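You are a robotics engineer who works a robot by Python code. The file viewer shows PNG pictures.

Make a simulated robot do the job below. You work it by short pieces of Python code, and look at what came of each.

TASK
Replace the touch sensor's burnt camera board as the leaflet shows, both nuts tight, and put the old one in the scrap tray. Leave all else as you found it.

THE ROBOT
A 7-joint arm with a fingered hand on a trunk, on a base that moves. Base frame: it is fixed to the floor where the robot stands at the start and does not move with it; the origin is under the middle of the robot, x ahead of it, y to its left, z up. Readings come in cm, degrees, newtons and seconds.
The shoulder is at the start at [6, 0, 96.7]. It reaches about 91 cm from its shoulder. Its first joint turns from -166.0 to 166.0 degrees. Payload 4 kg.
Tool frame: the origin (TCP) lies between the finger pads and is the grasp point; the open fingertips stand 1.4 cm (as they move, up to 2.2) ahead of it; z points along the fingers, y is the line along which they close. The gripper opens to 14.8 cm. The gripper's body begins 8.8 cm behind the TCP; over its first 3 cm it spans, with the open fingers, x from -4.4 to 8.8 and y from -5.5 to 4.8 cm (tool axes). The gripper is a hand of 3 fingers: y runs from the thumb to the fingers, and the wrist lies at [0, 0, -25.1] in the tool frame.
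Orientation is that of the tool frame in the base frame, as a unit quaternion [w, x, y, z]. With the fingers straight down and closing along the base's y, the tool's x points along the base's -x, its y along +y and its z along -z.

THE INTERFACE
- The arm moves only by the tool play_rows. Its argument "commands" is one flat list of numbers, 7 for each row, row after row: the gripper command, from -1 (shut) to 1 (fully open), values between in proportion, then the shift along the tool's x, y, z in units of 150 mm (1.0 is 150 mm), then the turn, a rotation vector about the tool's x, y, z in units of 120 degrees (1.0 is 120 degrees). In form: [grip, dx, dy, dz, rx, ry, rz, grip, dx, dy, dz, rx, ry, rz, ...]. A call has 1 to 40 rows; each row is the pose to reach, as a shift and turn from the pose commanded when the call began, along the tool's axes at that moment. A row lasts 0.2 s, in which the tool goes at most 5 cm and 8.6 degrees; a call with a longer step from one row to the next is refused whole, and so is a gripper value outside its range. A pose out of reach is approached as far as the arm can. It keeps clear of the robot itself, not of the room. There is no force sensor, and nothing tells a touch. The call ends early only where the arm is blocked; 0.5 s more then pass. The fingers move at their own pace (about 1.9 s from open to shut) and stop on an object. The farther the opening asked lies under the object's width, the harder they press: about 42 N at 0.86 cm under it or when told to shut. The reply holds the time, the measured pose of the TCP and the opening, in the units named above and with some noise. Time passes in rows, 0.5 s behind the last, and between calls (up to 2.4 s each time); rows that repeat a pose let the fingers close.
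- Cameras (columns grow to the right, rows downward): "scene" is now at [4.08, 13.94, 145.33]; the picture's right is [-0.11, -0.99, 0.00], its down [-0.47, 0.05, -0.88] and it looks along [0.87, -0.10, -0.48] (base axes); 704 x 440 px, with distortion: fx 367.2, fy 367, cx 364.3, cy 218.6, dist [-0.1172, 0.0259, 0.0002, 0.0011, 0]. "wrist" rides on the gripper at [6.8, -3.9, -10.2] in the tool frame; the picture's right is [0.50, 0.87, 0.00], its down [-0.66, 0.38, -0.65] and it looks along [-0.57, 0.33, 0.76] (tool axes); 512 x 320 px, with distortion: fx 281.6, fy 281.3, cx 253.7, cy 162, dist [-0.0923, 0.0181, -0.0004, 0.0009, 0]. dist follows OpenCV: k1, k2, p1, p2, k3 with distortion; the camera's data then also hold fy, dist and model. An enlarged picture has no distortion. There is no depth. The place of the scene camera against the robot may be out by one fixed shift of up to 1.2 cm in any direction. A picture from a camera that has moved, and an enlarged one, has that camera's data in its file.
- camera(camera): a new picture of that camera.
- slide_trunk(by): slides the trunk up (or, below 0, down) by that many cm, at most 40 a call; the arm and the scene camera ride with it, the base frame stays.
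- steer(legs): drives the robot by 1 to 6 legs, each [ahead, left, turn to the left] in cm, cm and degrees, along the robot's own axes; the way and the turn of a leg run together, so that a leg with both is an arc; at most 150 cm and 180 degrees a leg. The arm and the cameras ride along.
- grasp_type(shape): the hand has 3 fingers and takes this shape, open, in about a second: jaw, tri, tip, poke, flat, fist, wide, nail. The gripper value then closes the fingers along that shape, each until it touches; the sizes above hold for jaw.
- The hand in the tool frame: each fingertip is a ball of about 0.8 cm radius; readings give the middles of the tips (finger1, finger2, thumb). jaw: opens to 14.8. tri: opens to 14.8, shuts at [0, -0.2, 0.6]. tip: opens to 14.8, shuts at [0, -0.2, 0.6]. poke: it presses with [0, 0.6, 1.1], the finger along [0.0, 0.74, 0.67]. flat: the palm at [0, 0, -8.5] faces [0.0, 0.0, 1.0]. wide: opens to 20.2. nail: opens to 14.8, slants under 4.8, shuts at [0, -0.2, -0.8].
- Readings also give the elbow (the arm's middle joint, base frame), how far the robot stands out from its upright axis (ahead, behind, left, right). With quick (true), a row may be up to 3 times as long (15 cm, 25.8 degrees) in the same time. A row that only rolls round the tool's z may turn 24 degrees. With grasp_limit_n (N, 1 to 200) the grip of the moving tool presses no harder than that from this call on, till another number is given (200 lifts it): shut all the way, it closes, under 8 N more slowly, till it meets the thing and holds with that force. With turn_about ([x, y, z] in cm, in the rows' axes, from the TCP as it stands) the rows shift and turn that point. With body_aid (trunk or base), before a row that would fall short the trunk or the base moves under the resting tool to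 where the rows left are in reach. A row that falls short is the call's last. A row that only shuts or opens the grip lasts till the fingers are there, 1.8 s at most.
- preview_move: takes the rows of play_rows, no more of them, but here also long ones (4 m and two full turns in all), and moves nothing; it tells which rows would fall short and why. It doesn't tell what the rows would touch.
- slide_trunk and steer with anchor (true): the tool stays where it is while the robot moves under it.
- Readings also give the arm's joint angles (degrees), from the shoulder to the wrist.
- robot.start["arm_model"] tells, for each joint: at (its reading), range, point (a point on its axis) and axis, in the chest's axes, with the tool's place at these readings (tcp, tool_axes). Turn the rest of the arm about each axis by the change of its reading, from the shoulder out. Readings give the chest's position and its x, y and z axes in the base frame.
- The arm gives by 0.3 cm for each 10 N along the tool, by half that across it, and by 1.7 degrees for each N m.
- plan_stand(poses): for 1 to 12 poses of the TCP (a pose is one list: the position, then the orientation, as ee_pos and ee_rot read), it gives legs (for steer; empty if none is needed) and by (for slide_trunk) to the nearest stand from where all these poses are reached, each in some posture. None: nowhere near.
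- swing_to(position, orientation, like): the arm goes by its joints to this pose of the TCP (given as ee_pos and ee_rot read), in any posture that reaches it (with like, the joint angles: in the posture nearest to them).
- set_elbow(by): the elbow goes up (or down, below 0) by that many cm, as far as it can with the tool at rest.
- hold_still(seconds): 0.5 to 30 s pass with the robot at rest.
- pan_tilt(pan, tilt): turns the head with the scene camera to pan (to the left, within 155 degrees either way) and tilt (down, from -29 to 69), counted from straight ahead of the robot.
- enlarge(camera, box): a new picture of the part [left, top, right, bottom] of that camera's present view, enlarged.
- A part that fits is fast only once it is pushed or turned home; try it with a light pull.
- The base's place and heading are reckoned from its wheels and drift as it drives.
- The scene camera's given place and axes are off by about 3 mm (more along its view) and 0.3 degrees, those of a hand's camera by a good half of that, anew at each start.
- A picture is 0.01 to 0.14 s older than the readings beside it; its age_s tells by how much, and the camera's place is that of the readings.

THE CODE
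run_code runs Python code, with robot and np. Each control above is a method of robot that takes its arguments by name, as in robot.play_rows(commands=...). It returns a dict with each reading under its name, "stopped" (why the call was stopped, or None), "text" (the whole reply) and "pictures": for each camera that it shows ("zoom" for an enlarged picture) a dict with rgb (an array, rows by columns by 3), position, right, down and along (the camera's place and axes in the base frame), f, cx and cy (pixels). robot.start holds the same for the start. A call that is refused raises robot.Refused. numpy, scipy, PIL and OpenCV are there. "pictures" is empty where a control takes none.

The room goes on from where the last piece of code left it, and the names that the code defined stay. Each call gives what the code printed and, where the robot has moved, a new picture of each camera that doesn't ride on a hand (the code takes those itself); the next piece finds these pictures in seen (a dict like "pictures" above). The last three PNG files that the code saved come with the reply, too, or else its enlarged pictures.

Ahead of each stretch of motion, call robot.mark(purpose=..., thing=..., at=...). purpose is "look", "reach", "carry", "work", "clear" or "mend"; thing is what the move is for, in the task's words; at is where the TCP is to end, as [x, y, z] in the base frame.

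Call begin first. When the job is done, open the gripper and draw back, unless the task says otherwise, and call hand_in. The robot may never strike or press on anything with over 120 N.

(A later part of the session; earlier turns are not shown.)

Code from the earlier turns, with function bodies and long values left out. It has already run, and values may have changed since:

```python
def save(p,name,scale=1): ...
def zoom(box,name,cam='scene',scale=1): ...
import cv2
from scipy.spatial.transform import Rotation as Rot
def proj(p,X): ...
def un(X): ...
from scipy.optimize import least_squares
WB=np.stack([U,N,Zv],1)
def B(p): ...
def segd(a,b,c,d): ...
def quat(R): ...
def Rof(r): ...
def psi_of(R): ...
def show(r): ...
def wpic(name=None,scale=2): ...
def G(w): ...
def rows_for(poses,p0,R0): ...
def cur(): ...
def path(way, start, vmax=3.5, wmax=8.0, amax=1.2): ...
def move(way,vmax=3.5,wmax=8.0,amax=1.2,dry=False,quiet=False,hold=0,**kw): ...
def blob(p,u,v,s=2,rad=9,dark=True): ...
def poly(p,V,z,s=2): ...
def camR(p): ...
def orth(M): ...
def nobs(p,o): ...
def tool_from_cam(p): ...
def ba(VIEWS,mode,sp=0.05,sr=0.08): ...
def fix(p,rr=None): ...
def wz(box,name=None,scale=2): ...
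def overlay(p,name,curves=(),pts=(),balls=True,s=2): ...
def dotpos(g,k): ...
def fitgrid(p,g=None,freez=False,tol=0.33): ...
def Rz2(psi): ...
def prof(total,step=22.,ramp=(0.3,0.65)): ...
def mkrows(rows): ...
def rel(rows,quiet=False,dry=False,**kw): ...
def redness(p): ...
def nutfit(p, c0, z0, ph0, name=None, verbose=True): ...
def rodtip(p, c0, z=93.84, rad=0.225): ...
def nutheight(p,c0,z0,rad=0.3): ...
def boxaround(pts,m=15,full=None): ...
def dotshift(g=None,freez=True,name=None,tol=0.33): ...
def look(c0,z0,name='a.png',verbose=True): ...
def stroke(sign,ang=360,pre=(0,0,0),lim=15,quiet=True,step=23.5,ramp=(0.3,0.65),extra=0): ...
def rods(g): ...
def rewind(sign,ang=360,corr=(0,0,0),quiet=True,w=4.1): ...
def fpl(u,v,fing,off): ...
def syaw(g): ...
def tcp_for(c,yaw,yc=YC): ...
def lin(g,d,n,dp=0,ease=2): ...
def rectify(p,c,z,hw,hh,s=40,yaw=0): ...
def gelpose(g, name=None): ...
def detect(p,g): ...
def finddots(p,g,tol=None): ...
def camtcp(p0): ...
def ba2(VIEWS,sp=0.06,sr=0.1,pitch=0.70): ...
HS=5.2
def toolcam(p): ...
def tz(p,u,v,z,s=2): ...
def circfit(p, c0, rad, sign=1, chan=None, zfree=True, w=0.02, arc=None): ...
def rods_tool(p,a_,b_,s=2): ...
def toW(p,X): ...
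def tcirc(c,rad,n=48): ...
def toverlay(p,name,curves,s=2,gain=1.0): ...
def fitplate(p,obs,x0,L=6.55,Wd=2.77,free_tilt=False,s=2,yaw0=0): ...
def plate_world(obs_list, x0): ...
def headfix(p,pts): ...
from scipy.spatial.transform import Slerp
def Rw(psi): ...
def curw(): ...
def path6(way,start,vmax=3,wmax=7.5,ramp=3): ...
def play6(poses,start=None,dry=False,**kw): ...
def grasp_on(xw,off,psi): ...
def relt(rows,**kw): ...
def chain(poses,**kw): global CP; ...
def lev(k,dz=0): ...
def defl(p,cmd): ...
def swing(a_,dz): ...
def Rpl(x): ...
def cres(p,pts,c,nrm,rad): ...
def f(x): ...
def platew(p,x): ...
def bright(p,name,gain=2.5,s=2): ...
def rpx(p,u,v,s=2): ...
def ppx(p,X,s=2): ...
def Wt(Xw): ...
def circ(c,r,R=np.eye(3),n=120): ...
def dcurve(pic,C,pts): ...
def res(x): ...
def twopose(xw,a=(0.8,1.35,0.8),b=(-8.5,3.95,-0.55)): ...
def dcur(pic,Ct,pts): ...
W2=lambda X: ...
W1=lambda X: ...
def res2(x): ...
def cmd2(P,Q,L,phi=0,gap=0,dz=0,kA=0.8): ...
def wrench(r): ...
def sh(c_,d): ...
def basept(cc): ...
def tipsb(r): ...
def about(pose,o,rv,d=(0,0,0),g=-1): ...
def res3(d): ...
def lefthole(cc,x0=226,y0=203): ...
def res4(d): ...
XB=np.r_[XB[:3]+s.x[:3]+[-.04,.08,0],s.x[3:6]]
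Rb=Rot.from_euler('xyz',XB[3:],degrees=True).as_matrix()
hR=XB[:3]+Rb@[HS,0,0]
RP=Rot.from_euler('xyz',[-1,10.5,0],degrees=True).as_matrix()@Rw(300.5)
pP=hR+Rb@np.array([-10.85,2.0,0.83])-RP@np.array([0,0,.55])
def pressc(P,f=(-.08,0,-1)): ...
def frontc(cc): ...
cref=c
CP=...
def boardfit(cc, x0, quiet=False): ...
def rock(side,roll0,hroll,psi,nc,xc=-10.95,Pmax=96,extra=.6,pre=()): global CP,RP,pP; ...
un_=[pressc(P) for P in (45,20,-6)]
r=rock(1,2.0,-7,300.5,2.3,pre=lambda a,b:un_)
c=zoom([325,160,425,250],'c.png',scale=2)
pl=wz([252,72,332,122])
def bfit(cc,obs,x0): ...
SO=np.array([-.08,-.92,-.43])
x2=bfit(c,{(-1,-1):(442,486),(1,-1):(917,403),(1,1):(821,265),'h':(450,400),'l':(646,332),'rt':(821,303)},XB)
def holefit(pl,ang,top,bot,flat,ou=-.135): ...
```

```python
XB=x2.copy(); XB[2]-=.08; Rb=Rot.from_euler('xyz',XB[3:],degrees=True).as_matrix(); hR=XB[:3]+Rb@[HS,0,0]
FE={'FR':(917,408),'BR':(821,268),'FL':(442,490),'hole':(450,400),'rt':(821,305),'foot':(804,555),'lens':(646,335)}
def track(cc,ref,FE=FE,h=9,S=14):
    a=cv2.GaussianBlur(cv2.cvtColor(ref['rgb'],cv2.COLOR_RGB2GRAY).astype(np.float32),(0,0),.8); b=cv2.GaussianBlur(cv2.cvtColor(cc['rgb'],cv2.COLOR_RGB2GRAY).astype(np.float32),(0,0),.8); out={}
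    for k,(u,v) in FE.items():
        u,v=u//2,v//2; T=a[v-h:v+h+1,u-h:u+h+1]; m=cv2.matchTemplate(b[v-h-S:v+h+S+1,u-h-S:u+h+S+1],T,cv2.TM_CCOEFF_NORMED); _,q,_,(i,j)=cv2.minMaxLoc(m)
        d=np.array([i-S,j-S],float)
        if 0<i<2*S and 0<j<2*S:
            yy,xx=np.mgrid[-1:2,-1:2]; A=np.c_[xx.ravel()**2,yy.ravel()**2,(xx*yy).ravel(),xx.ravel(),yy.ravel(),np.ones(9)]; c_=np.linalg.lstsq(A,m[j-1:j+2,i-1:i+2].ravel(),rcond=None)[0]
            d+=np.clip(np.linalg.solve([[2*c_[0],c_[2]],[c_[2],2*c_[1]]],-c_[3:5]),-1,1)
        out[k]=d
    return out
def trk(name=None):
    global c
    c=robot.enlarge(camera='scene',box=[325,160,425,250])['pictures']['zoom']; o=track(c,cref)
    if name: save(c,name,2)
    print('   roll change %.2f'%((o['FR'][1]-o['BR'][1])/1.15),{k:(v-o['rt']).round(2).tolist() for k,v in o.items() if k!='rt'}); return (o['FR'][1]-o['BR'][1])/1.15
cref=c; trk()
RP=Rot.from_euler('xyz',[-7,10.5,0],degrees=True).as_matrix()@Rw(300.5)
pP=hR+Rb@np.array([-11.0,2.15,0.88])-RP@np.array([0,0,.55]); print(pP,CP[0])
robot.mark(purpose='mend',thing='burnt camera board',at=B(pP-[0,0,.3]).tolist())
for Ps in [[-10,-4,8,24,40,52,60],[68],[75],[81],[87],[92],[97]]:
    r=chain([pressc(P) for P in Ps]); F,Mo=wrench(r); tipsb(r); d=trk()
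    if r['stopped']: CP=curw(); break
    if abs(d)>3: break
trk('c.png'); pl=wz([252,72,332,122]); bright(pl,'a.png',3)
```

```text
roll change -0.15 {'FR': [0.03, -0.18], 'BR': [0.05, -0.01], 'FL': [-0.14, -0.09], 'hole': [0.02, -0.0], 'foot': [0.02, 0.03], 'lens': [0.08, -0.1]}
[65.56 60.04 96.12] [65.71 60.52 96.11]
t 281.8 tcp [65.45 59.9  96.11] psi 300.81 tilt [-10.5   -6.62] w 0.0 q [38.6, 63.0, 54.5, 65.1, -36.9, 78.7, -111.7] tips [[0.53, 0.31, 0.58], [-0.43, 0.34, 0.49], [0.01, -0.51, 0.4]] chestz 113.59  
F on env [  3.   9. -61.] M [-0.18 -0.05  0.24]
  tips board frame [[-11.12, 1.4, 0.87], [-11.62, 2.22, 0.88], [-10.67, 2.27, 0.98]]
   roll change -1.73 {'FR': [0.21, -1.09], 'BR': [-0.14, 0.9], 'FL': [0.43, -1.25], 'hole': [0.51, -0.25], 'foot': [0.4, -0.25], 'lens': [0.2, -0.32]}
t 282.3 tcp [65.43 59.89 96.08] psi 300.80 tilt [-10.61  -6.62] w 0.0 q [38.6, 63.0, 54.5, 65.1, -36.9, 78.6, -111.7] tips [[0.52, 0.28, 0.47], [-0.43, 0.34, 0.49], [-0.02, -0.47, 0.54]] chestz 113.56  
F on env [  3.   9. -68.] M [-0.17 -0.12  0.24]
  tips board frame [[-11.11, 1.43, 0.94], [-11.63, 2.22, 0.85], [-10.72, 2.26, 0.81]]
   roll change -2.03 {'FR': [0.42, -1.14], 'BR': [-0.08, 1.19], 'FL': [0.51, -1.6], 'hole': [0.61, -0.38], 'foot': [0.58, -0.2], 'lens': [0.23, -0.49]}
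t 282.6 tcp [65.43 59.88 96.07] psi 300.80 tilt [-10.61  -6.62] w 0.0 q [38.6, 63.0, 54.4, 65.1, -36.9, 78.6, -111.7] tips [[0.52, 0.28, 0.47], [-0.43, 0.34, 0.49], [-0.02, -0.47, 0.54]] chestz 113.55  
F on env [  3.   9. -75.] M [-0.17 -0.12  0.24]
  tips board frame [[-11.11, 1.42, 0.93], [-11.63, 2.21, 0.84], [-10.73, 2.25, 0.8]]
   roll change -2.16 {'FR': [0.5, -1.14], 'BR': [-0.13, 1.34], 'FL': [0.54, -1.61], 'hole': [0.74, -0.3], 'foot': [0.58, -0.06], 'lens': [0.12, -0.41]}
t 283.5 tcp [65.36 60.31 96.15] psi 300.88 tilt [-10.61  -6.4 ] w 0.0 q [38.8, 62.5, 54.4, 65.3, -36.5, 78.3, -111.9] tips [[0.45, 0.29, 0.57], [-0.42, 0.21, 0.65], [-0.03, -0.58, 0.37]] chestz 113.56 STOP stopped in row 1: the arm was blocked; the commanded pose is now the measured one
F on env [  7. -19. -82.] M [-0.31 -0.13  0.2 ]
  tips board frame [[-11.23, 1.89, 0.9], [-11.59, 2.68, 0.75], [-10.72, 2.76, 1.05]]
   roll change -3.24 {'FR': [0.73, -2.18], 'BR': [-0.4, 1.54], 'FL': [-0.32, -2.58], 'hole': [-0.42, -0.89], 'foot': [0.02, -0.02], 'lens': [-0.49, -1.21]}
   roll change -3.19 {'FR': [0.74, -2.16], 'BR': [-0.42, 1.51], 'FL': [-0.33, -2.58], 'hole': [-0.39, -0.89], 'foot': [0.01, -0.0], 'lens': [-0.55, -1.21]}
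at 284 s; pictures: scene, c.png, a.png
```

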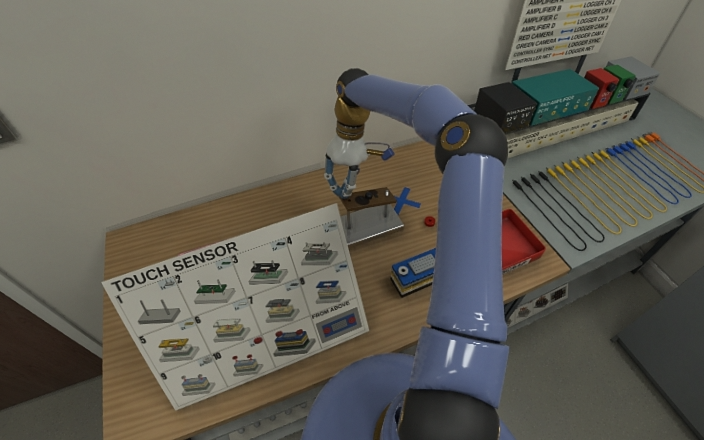

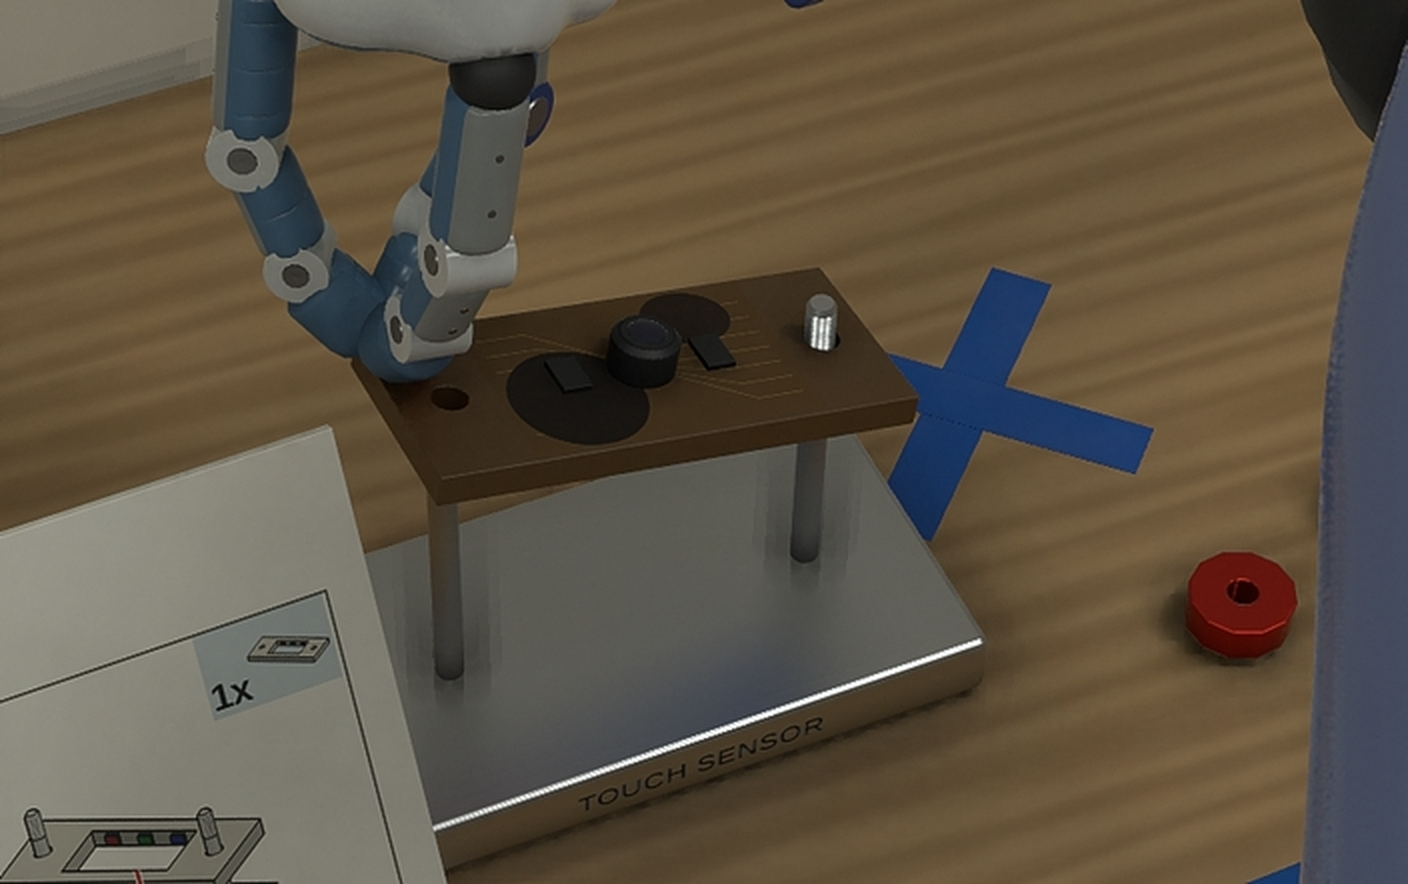

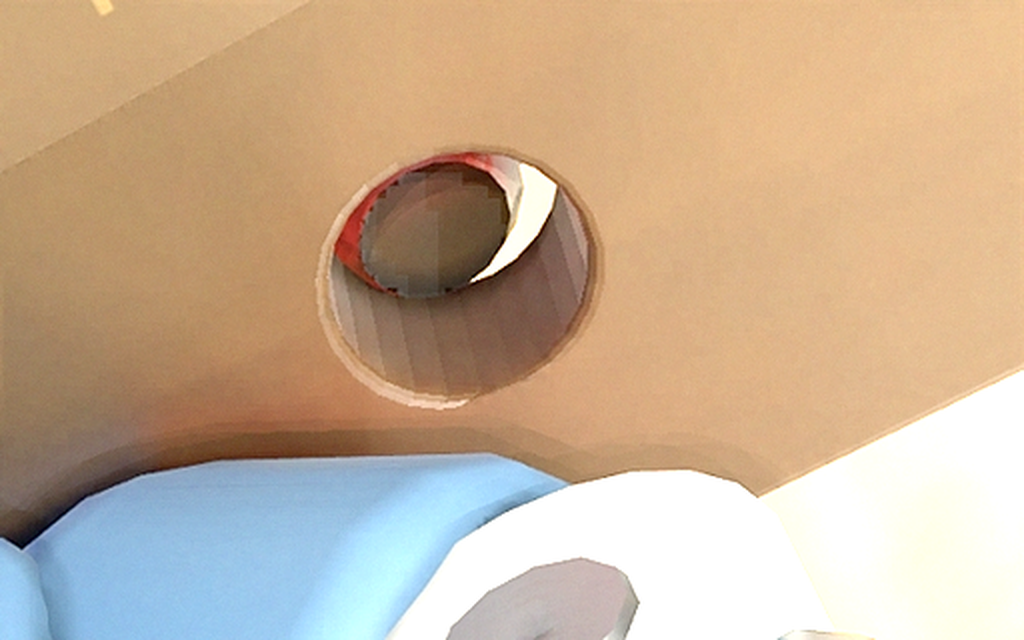

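```python
hm=hR-Rb@[0,0,.45]; ROLL=XB[3]-3.2
def goedge(side,psi,hroll,nc=2.15,xc=-11.0,lift=.9):
    global pP,RP
    Rb_=Rot.from_euler('xyz',[ROLL,XB[4],XB[5]],degrees=True).as_matrix(); st=(CP[0],CP[1],-1)
    RP=Rot.from_euler('xyz',[hroll,10.5,0],degrees=True).as_matrix()@Rw(psi)
    pP=hm+Rb_@np.array([xc,side*nc,0.45+0.88])-RP@np.array([0,0,.55])
    pm,Rm=curw(); sl=Slerp([0,1],Rot.from_matrix([CP[1],RP])); zt=max(pm[2],pP[2])+lift
    way=[(np.r_[pm[:2],pm[2]+.35],sl(.04).as_matrix(),-1),(np.r_[pm[:2]*.7+pP[:2]*.3,zt],sl(.33).as_matrix(),-1),(np.r_[pm[:2]*.15+pP[:2]*.85,zt],sl(.8).as_matrix(),-1),(pP+[0,0,.3],RP,-1)]
    return path6(way,st,vmax=1.2,wmax=8,ramp=2)
FE={'FR':(918,404),'BR':(820,271),'rt':(821,305),'foot':(804,555),'ft':(790,393)}
cref=c
def trk(name=None):
    global c
    c=robot.enlarge(camera='scene',box=[325,160,425,250])['pictures']['zoom']; o=track(c,cref,FE)
    if name: save(c,name,2)
    d=(o['FR'][1]-o['BR'][1])/1.15; print('   roll change %.2f'%d,{k:(v-o['rt']).round(2).tolist() for k,v in o.items() if k!='rt'}); return d
ps=goedge(-1,240.5,0)
robot.mark(purpose='mend',thing='burnt camera board',at=B(pP-[0,0,.3]).tolist())
for Ps in [ps+[pressc(P) for P in (0,10,20)],[pressc(35)],[pressc(48)],[pressc(60)],[pressc(70)]]:
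    r=chain(Ps); F,Mo=wrench(r); d=trk()
    if r['stopped']: CP=curw(); break
trk('c.png'); p=wz([0,0,512,320],'w.png',scale=2)
```

```text
t 286.2 tcp [65.62 55.7  96.27] psi 240.65 tilt [-10.36   0.02] w 0.0 q [44.1, 47.6, 45.2, 87.9, -25.0, 58.9, -55.4] tips [[0.45, 0.29, 0.57], [-0.49, 0.37, 0.63], [-0.03, -0.58, 0.37]] chestz 113.66  
F on env [ -2.   4. -17.] M [0.01 0.05 0.15]
   roll change 3.08 {'FR': [-1.03, 1.45], 'BR': [0.12, -2.09], 'foot': [-0.18, -0.1], 'ft': [-0.62, 1.65]}
t 286.7 tcp [65.57 55.66 96.07] psi 240.64 tilt [-10.41   0.18] w 0.0 q [44.3, 47.7, 45.1, 88.3, -25.1, 58.3, -55.5] tips [[0.45, 0.29, 0.57], [-0.39, 0.35, 0.61], [-0.03, -0.58, 0.37]] chestz 113.65  
F on env [ -1.   6. -25.] M [-0.08  0.02  0.16]
   roll change 8.79 {'FR': [-3.12, 5.71], 'BR': [1.62, -4.39], 'foot': [-0.06, -0.09], 'ft': [-0.82, 4.77]}
t 287.4 tcp [65.59 55.55 95.97] psi 240.76 tilt [-10.56   0.38] w 0.0 q [44.3, 47.8, 45.1, 88.4, -25.1, 58.0, -55.5] tips [[0.45, 0.29, 0.57], [-0.43, 0.31, 0.5], [-0.03, -0.58, 0.37]] chestz 113.5  
F on env [ -4.  13. -34.] M [-0.2  -0.07  0.11]
   roll change 11.67 {'FR': [-3.53, 7.51], 'BR': [2.41, -5.92], 'foot': [-0.04, -0.18], 'ft': [-0.63, 6.51]}
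t 287.8 tcp [65.58 55.55 95.95] psi 240.64 tilt [-10.7    0.59] w 0.0 q [44.3, 47.9, 45.1, 88.4, -25.1, 57.8, -55.5] tips [[0.53, 0.28, 0.46], [-0.43, 0.31, 0.5], [-0.03, -0.58, 0.37]] chestz 113.5  
F on env [ -4.  13. -46.] M [-0.32 -0.16  0.18]
   roll change 11.65 {'FR': [-3.36, 7.42], 'BR': [2.54, -5.98], 'foot': [0.11, -0.19], 'ft': [-0.69, 6.68]}
t 288.3 tcp [65.71 55.48 95.65] psi 240.77 tilt [-10.76   0.48] w 0.0 q [44.3, 48.0, 44.9, 88.6, -25.2, 57.6, -55.6] tips [[0.57, 0.23, 0.53], [-0.43, 0.31, 0.5], [0.0, -0.52, 0.54]] chestz 113.63  
F on env [-16.  18. -45.] M [-0.27 -0.19  0.11]
   roll change 15.80 {'FR': [-4.68, 9.13], 'BR': [3.04, -9.04], 'foot': [0.09, -0.1], 'ft': [-1.87, 8.98]}
   roll change 15.77 {'FR': [-4.68, 9.11], 'BR': [3.01, -9.03], 'foot': [0.07, -0.08], 'ft': [-1.32, 8.91]}
at 288 s; pictures: scene, c.png, w.png
```

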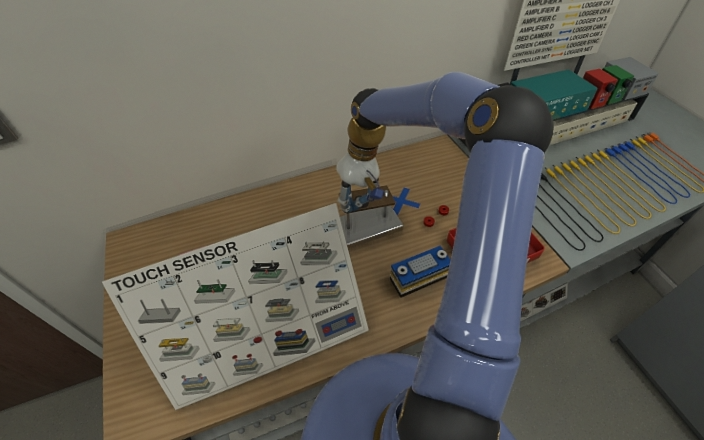

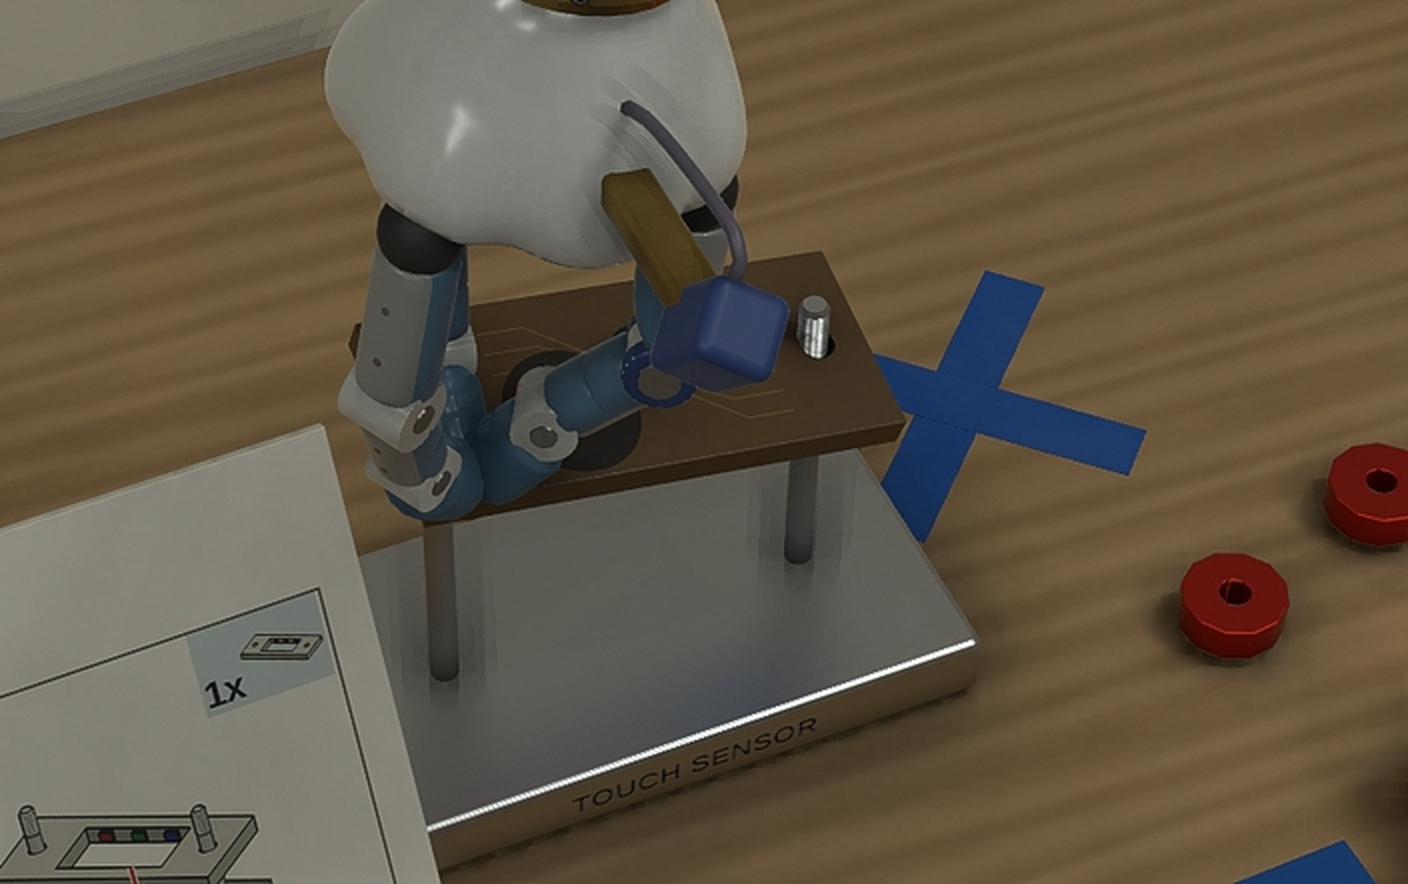

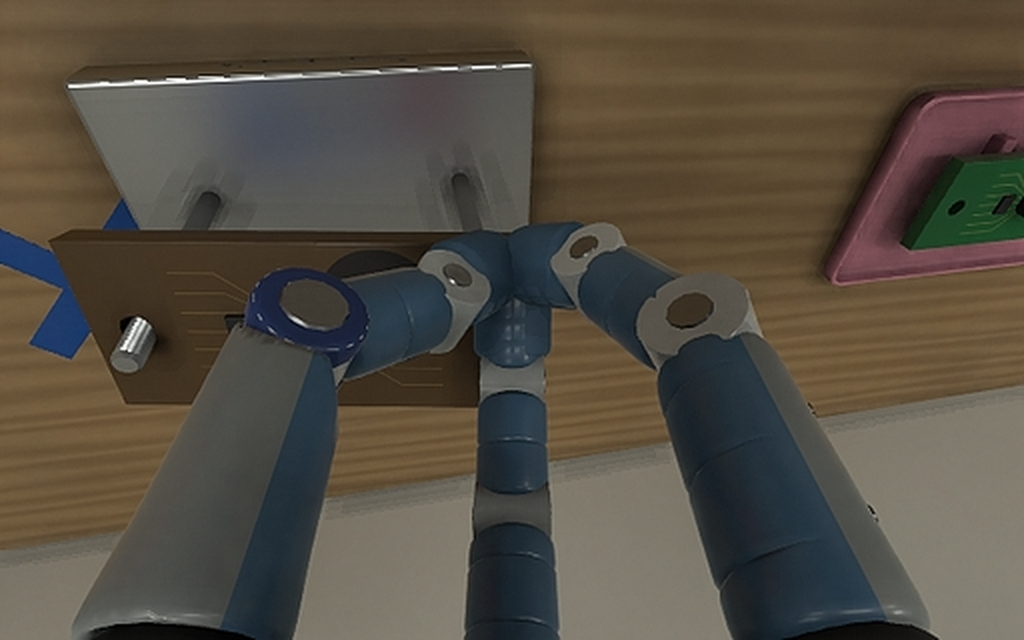

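```python
ROLL+=15.3; print(ROLL)
un_=[pressc(P) for P in (50,30,14)]
Rb_=Rot.from_euler('xyz',[ROLL,XB[4],XB[5]],degrees=True).as_matrix()
CP0=CP; CP=(un_[-1][0],un_[-1][1])
ps=goedge(1,300.5,2,nc=2.2,lift=.7); CP=CP0
cref=c; FE={'FR':(905,423),'BR':(822,254),'rt':(814,305),'foot':(799,557)}
robot.mark(purpose='mend',thing='burnt camera board',at=B(pP-[0,0,.4]).tolist())
for Ps in [un_+ps+[pressc(P) for P in (0,10,20)],[pressc(33)],[pressc(46)],[pressc(58)],[pressc(68)],[pressc(77)]]:
    r=chain(Ps); F,Mo=wrench(r); d=trk()
    if r['stopped']: CP=curw(); break
    if d<-9: break
trk('c.png'); pl=wz([252,72,332,122]); bright(pl,'a.png',3)
```

```text
10.253172423997544
t 291.8 tcp [65.61 59.75 96.17] psi 300.16 tilt [-10.46   2.18] w 0.0 q [46.2, 57.6, 57.0, 79.5, -38.7, 64.7, -108.6] tips [[0.48, 0.28, 0.67], [-0.54, 0.34, 0.62], [0.01, -0.49, 0.39]] chestz 113.66  
F on env [-1. -4. -7.] M [-0.14 -0.01 -0.19]
   roll change -12.28 {'FR': [3.74, -9.14], 'BR': [-3.61, 4.99], 'foot': [-0.05, -0.07]}
   roll change -12.34 {'FR': [4.09, -9.2], 'BR': [-3.57, 4.99], 'foot': [-0.06, -0.1]}
at 292 s; pictures: scene, c.png, a.png
```

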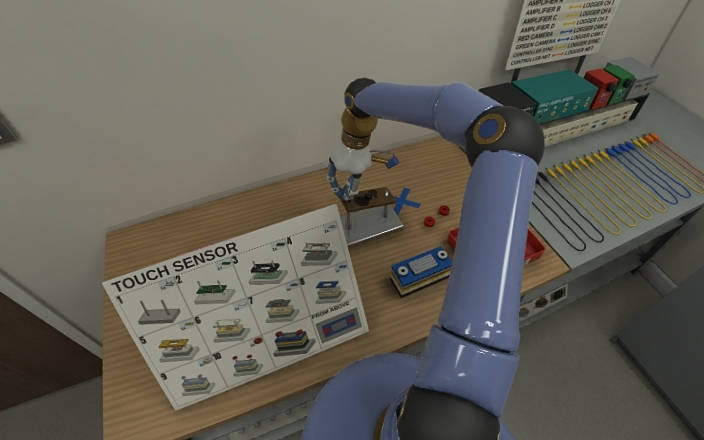

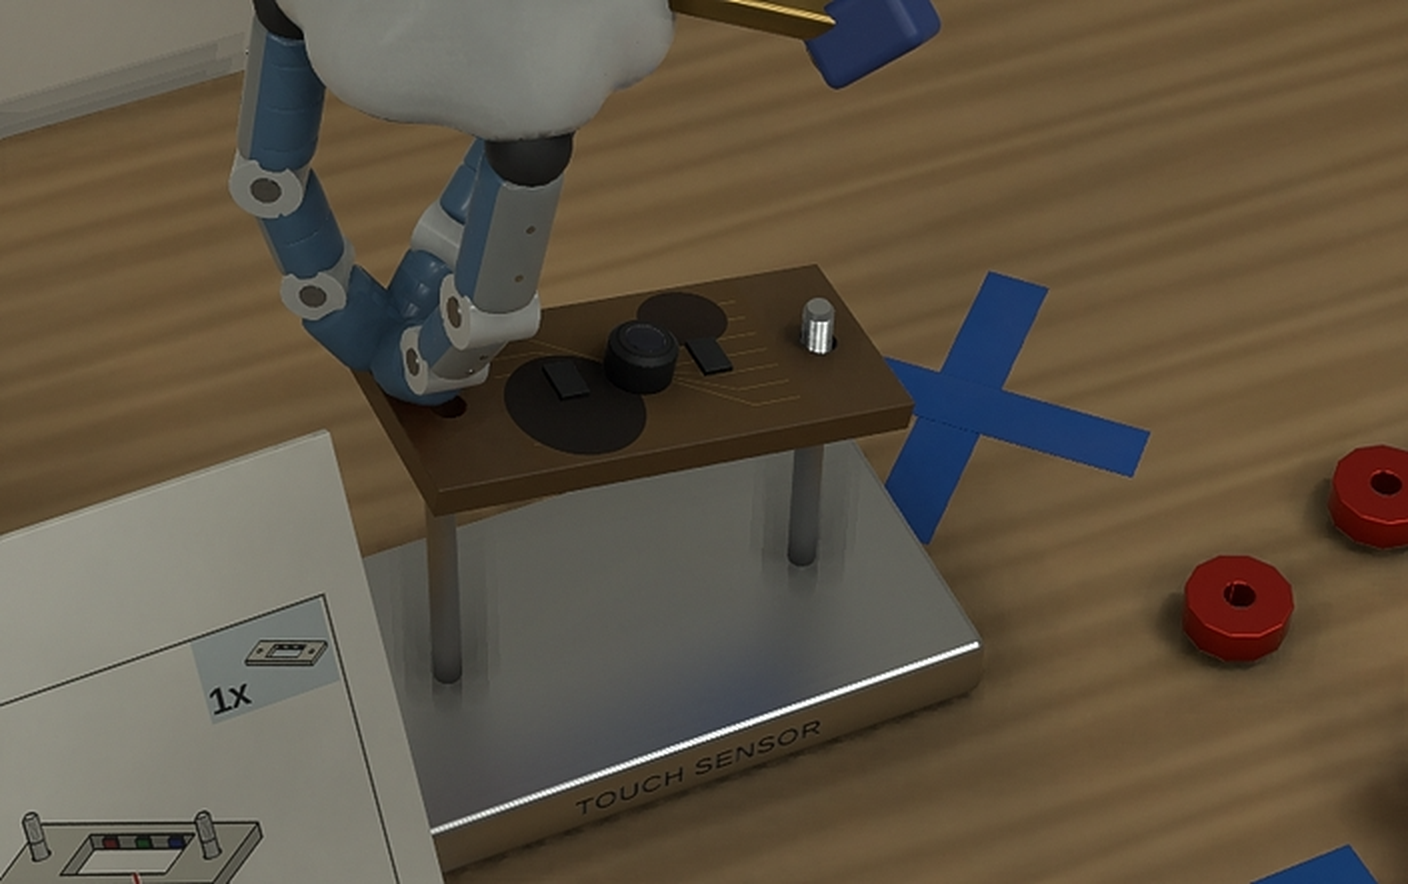

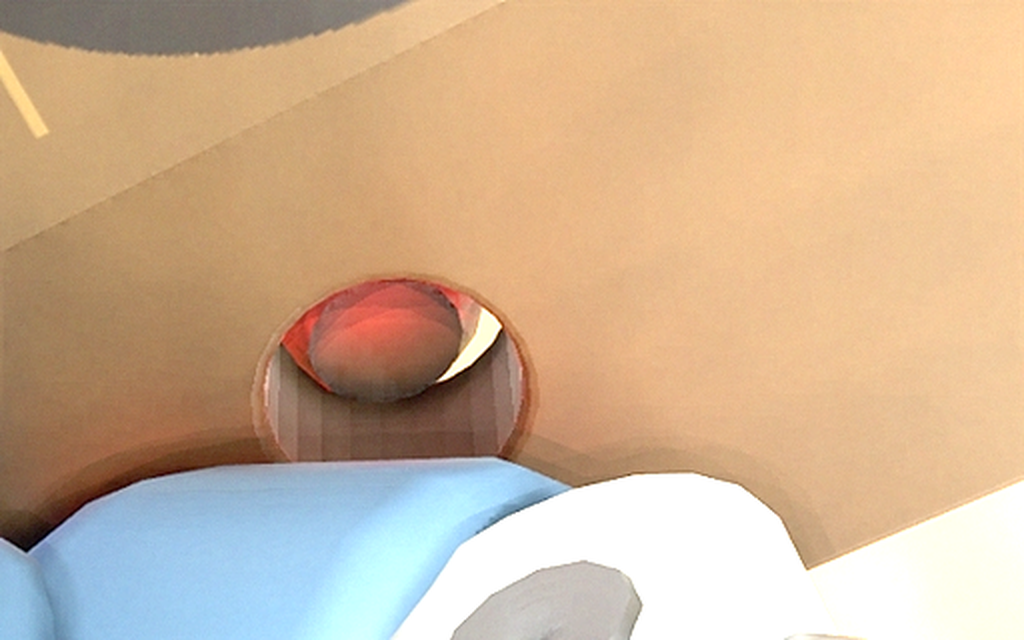

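```python
x3=bfit(c,{(-1,-1):(437,492),(1,-1):(913,404),(1,1):(816,265),'l':(645,334),'rt':(818,307)},XB)
XB=x3.copy(); XB[2]-=.08; XB[4]=12.0
def gripA(XB,dx=1.2,zb=-.62):
    Rb=Rot.from_euler('xyz',XB[3:],degrees=True).as_matrix(); R=Rb@Rw(180)
    return XB[:3]+Rb@np.array([dx,1.19,zb+.58]),R
pA,RA=gripA(XB); print(pA); g=G(9.7)
robot.mark(purpose='mend',thing='burnt camera board',at=B(pA+[0,0,1.2]).tolist())
st=(CP[0],CP[1],-1); sl=Slerp([0,1],Rot.from_matrix([CP[1],RA])); up=-RA[:,2]
way=[(np.array([65.7,59.7,97.4]),sl(.02).as_matrix(),-1),(np.array([69,59.4,98.6]),sl(.4).as_matrix(),G(6)),(pA+up*4.6,sl(.85).as_matrix(),g),(pA+up*2.8,RA,g),(pA+up*1.2,RA,g)]
ps=path6(way,st,vmax=1.6,wmax=8.2,ramp=2); print(len(ps))
r=chain(ps)
p=wz([0,0,512,320],'w.png',scale=2)
c=zoom([325,160,425,250],'c.png',scale=2); wrench(r)
```

```text
[70.91 57.76 93.76 -1.13 11.49  0.29 75.92 57.78] hR [76.01 57.79 92.73] hL [65.82 57.73 94.8 ] [ 0.3 -1.6  1.1 -0.2  0.3 -1.1 -0.6  3.1 -1.1 -0.  -0.2  0.1]
[72.07 58.95 93.37]
18
t 296.1 tcp [72.33 58.81 94.13] psi 180.24 tilt [-11.84  -1.42] w 9.69 q [38.0, 54.1, 30.6, 70.9, -14.7, 65.1, -10.7] tips [[4.84, 2.82, 0.61], [-4.88, 2.81, 0.59], [-0.03, -5.68, 0.53]] chestz 113.84  
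F on env [-4. 11. 14.] M [0.14 0.04 0.  ]
at 296 s; pictures: scene, w.png, c.png
```

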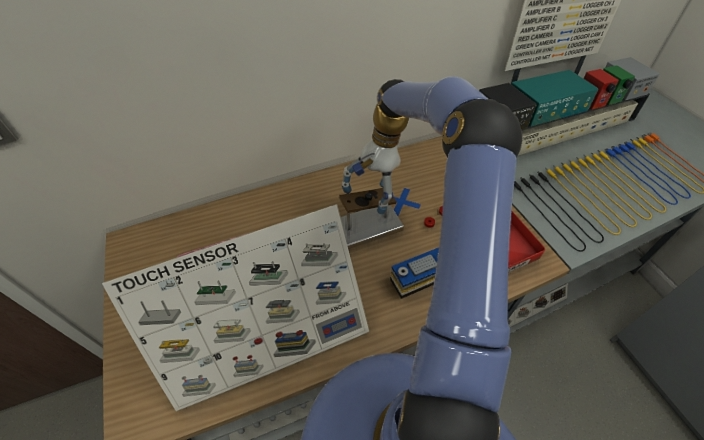

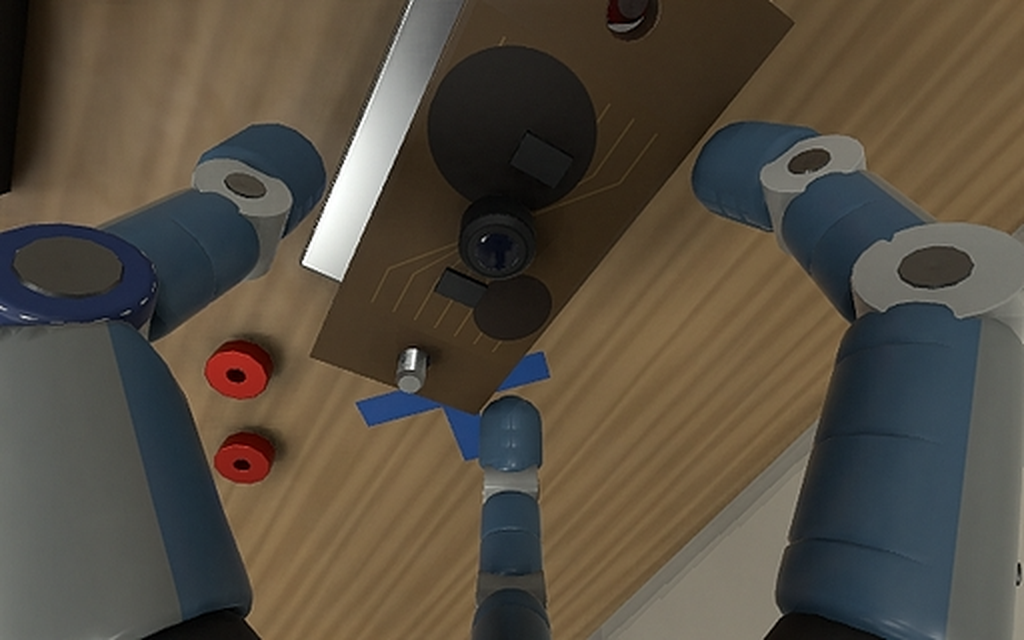

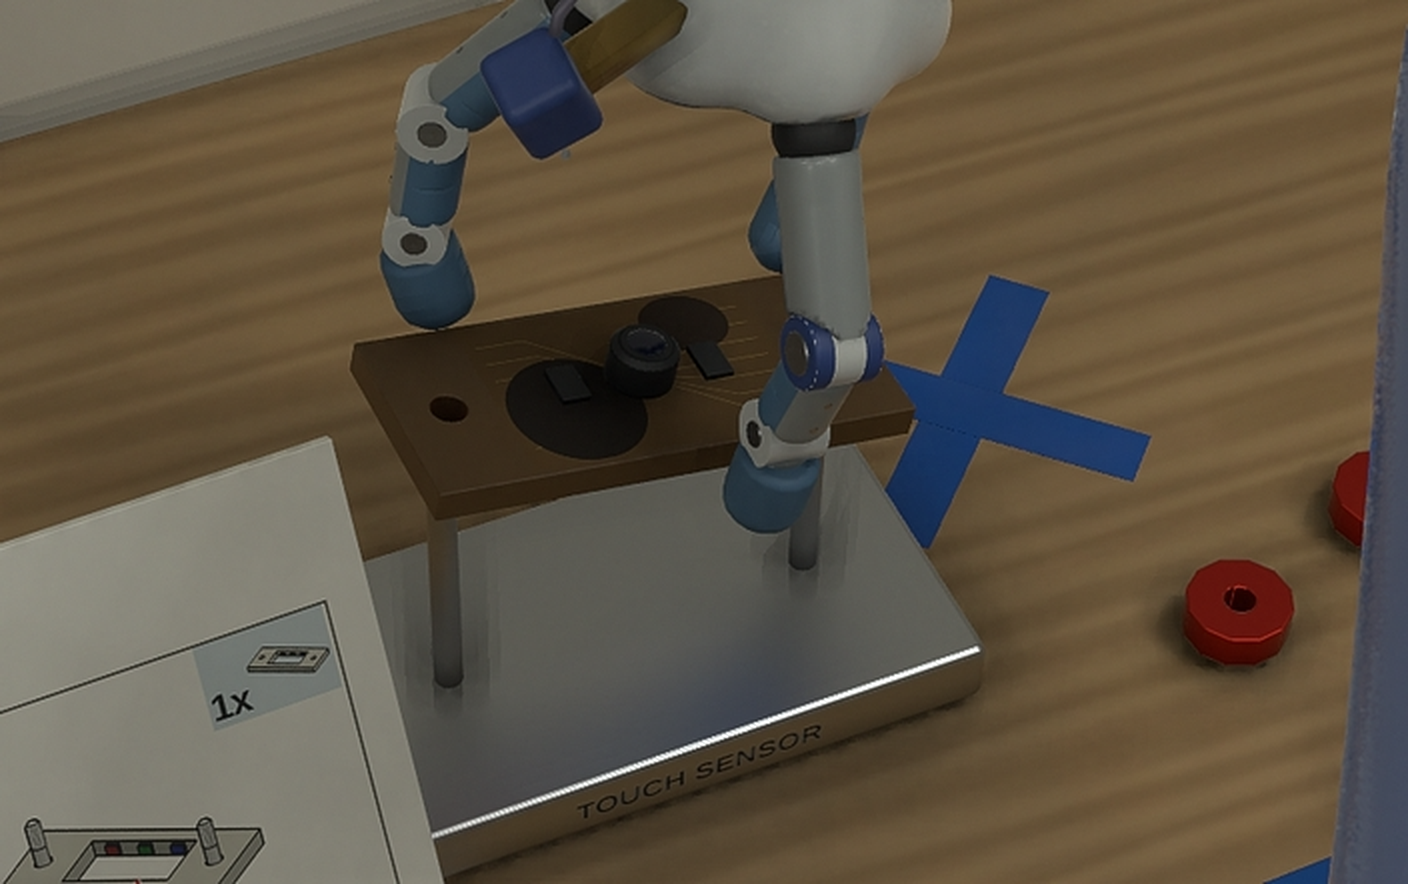

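```python
p=wz([0,0,512,320],'w.png',scale=2)
pr=wz([160,160,256,220]); bright(pr,'b.png',2)
```

```text
at 296 s; pictures: w.png, b.png
```

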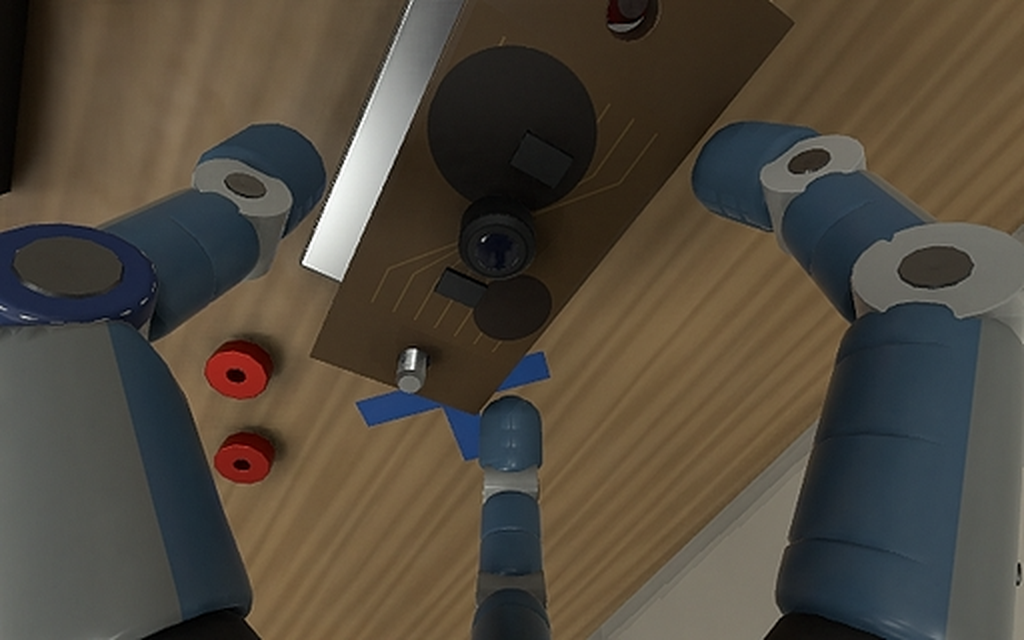

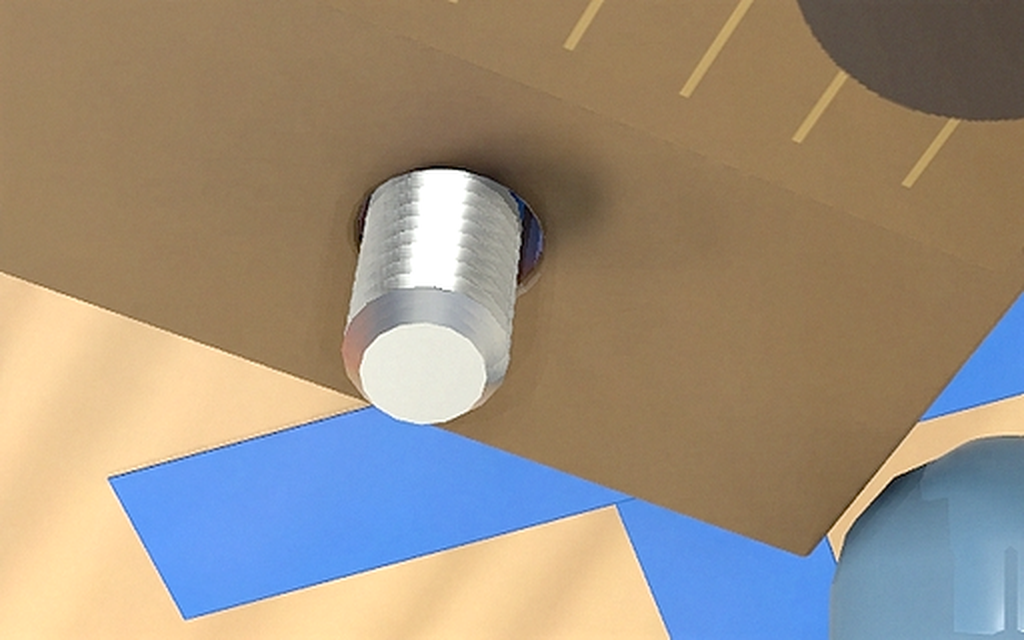

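```python
x=fitplate(p,{(-1,-1):(310,356),(-1,1):(477,415),(1,1):(794,23),'hR':(413,363),'hL':(633,14)},[1.2,-1.2,1.0],L=6.58,Wd=2.78,free_tilt=True,yaw0=0)
xw=platew(p,x); print(CP[0],un(p['t']))
```

```text
plate [ 1.06 -0.96  0.71 -0.46  0.06 -0.61] res [-0.07  0.7  -0.58  0.31  0.22  0.38  0.78 -1.03 -0.33 -0.35]
centre [71.15 57.84 93.68] roll,pitch,yaw [-1.37 11.39  0.64] hL [66.06 57.78 94.71] hR [76.25 57.89 92.65]
[72.32 58.98 94.55] [72.33 58.81 94.13]
at 296 s; pictures: none, as the robot has not moved
```

```python
CP=curw()
Rg=CP[1]@Rot.from_euler('z',-.46,degrees=True).as_matrix(); pg=CP[0]+CP[1]@np.array([0,.23,.68])
robot.mark(purpose='reach',thing='burnt camera board',at=B(pg).tolist())
r=chain([((CP[0]+pg)/2,Rg,g),(pg,Rg,G(9.0)),(pg,Rg,-1),(pg,Rg,-1),(pg,Rg,-1)],grasp_limit_n=9); wrench(r)
p=wz([0,0,512,320],'w.png',scale=2)
c=zoom([325,160,425,250],'c.png',scale=2)
```

```text
t 298.4 tcp [72.07 59.13 93.61] psi 180.60 tilt [-12.    -1.42] w 7.41 q [37.5, 55.0, 30.4, 70.3, -14.9, 64.9, -11.0] tips [[3.39, 2.2, 0.66], [-3.92, 2.26, 0.53], [0.0, -4.79, 0.47]] chestz 113.85  
F on env [ 9. -7. -6.] M [ 0.01 -0.09  0.06]
at 298 s; pictures: scene, w.png, c.png
```

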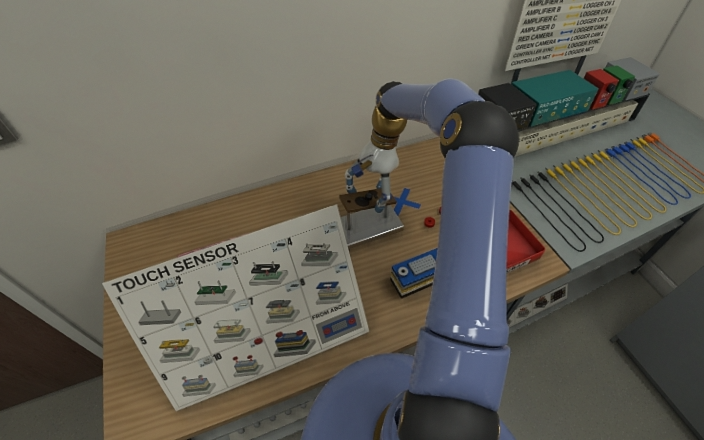

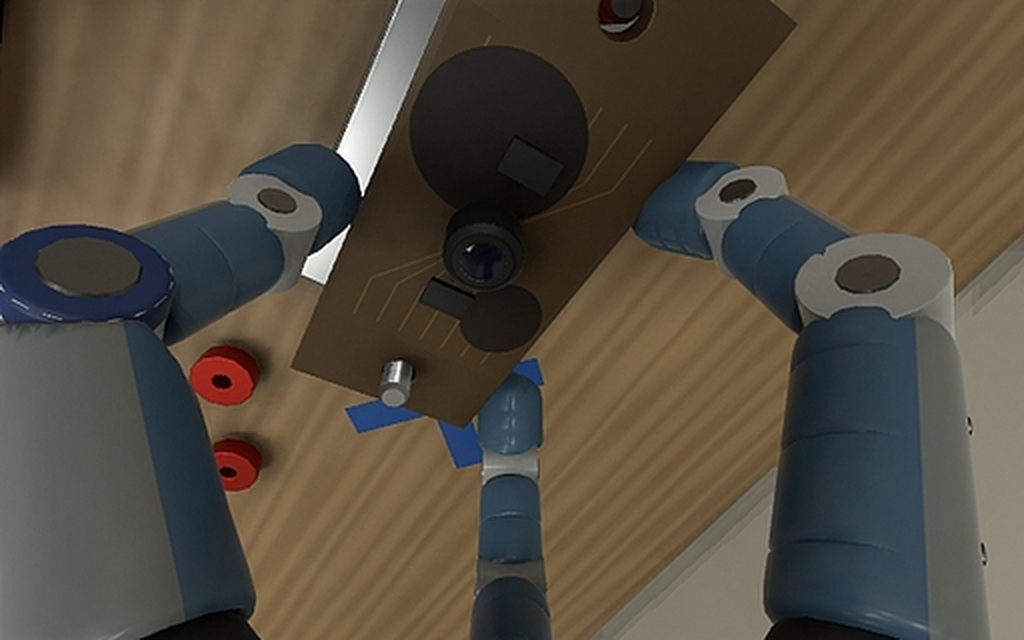

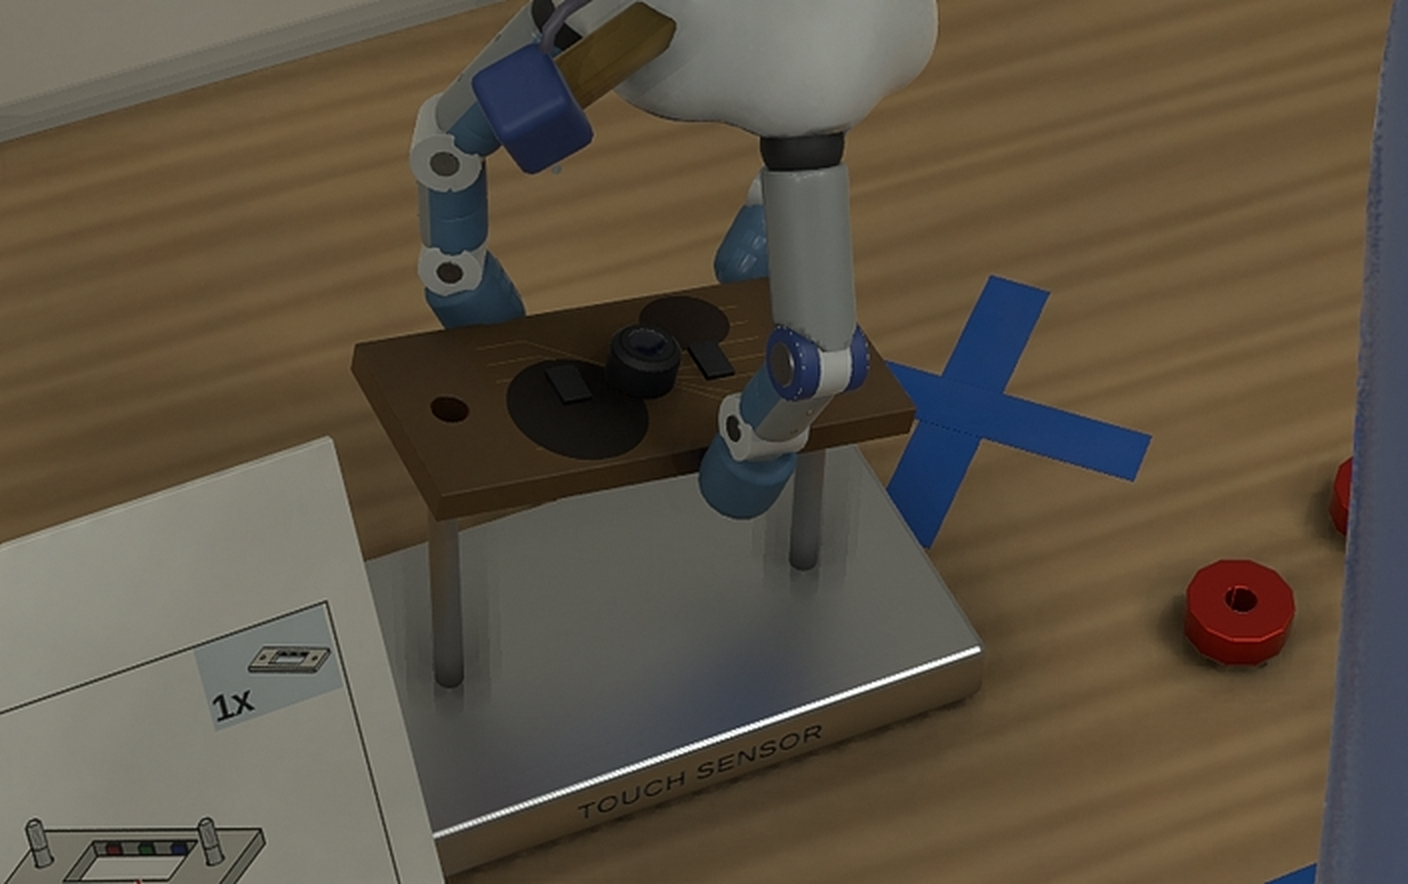

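```python
Rb=Rot.from_euler('xyz',xw[3:],degrees=True).as_matrix(); oL=xw[:3]+Rb@[-HS-.45,0,-.9]; mR=xw[:3]+Rb@[HS,0,-.45]
S0=(CP[0].copy(),CP[1].copy())
def lev(k,dz=0):
    rv=np.array([1.3*k,-11.4*k,0]); Rr=Rot.from_rotvec(np.radians(rv)).as_matrix(); m=oL+Rr@(mR-oL)
    return about(S0,oL,rv,(mR[0]-m[0],mR[1]-m[1],dz))
robot.mark(purpose='work',thing='burnt camera board',at=B(lev(1,1.5)[0]).tolist())
r=chain([lev(k) for k in (.08,.2,.33,.42)]); wrench(r)
p=wz([0,0,512,320],'w.png',scale=2)
c=zoom([325,160,425,250],'c.png',scale=2)
```

```text
t 299.8 tcp [72.15 59.09 94.05] psi 180.68 tilt [-7.07 -0.76] w 6.55 q [35.1, 51.9, 28.3, 73.7, -17.5, 62.0, -7.6] tips [[2.56, 2.09, 0.52], [-2.83, 2.04, 0.43], [-0.03, -4.62, 0.58]] chestz 113.84  
F on env [-3. -5. -0.] M [-0.06  0.03  0.07]
at 300 s; pictures: scene, w.png, c.png
```

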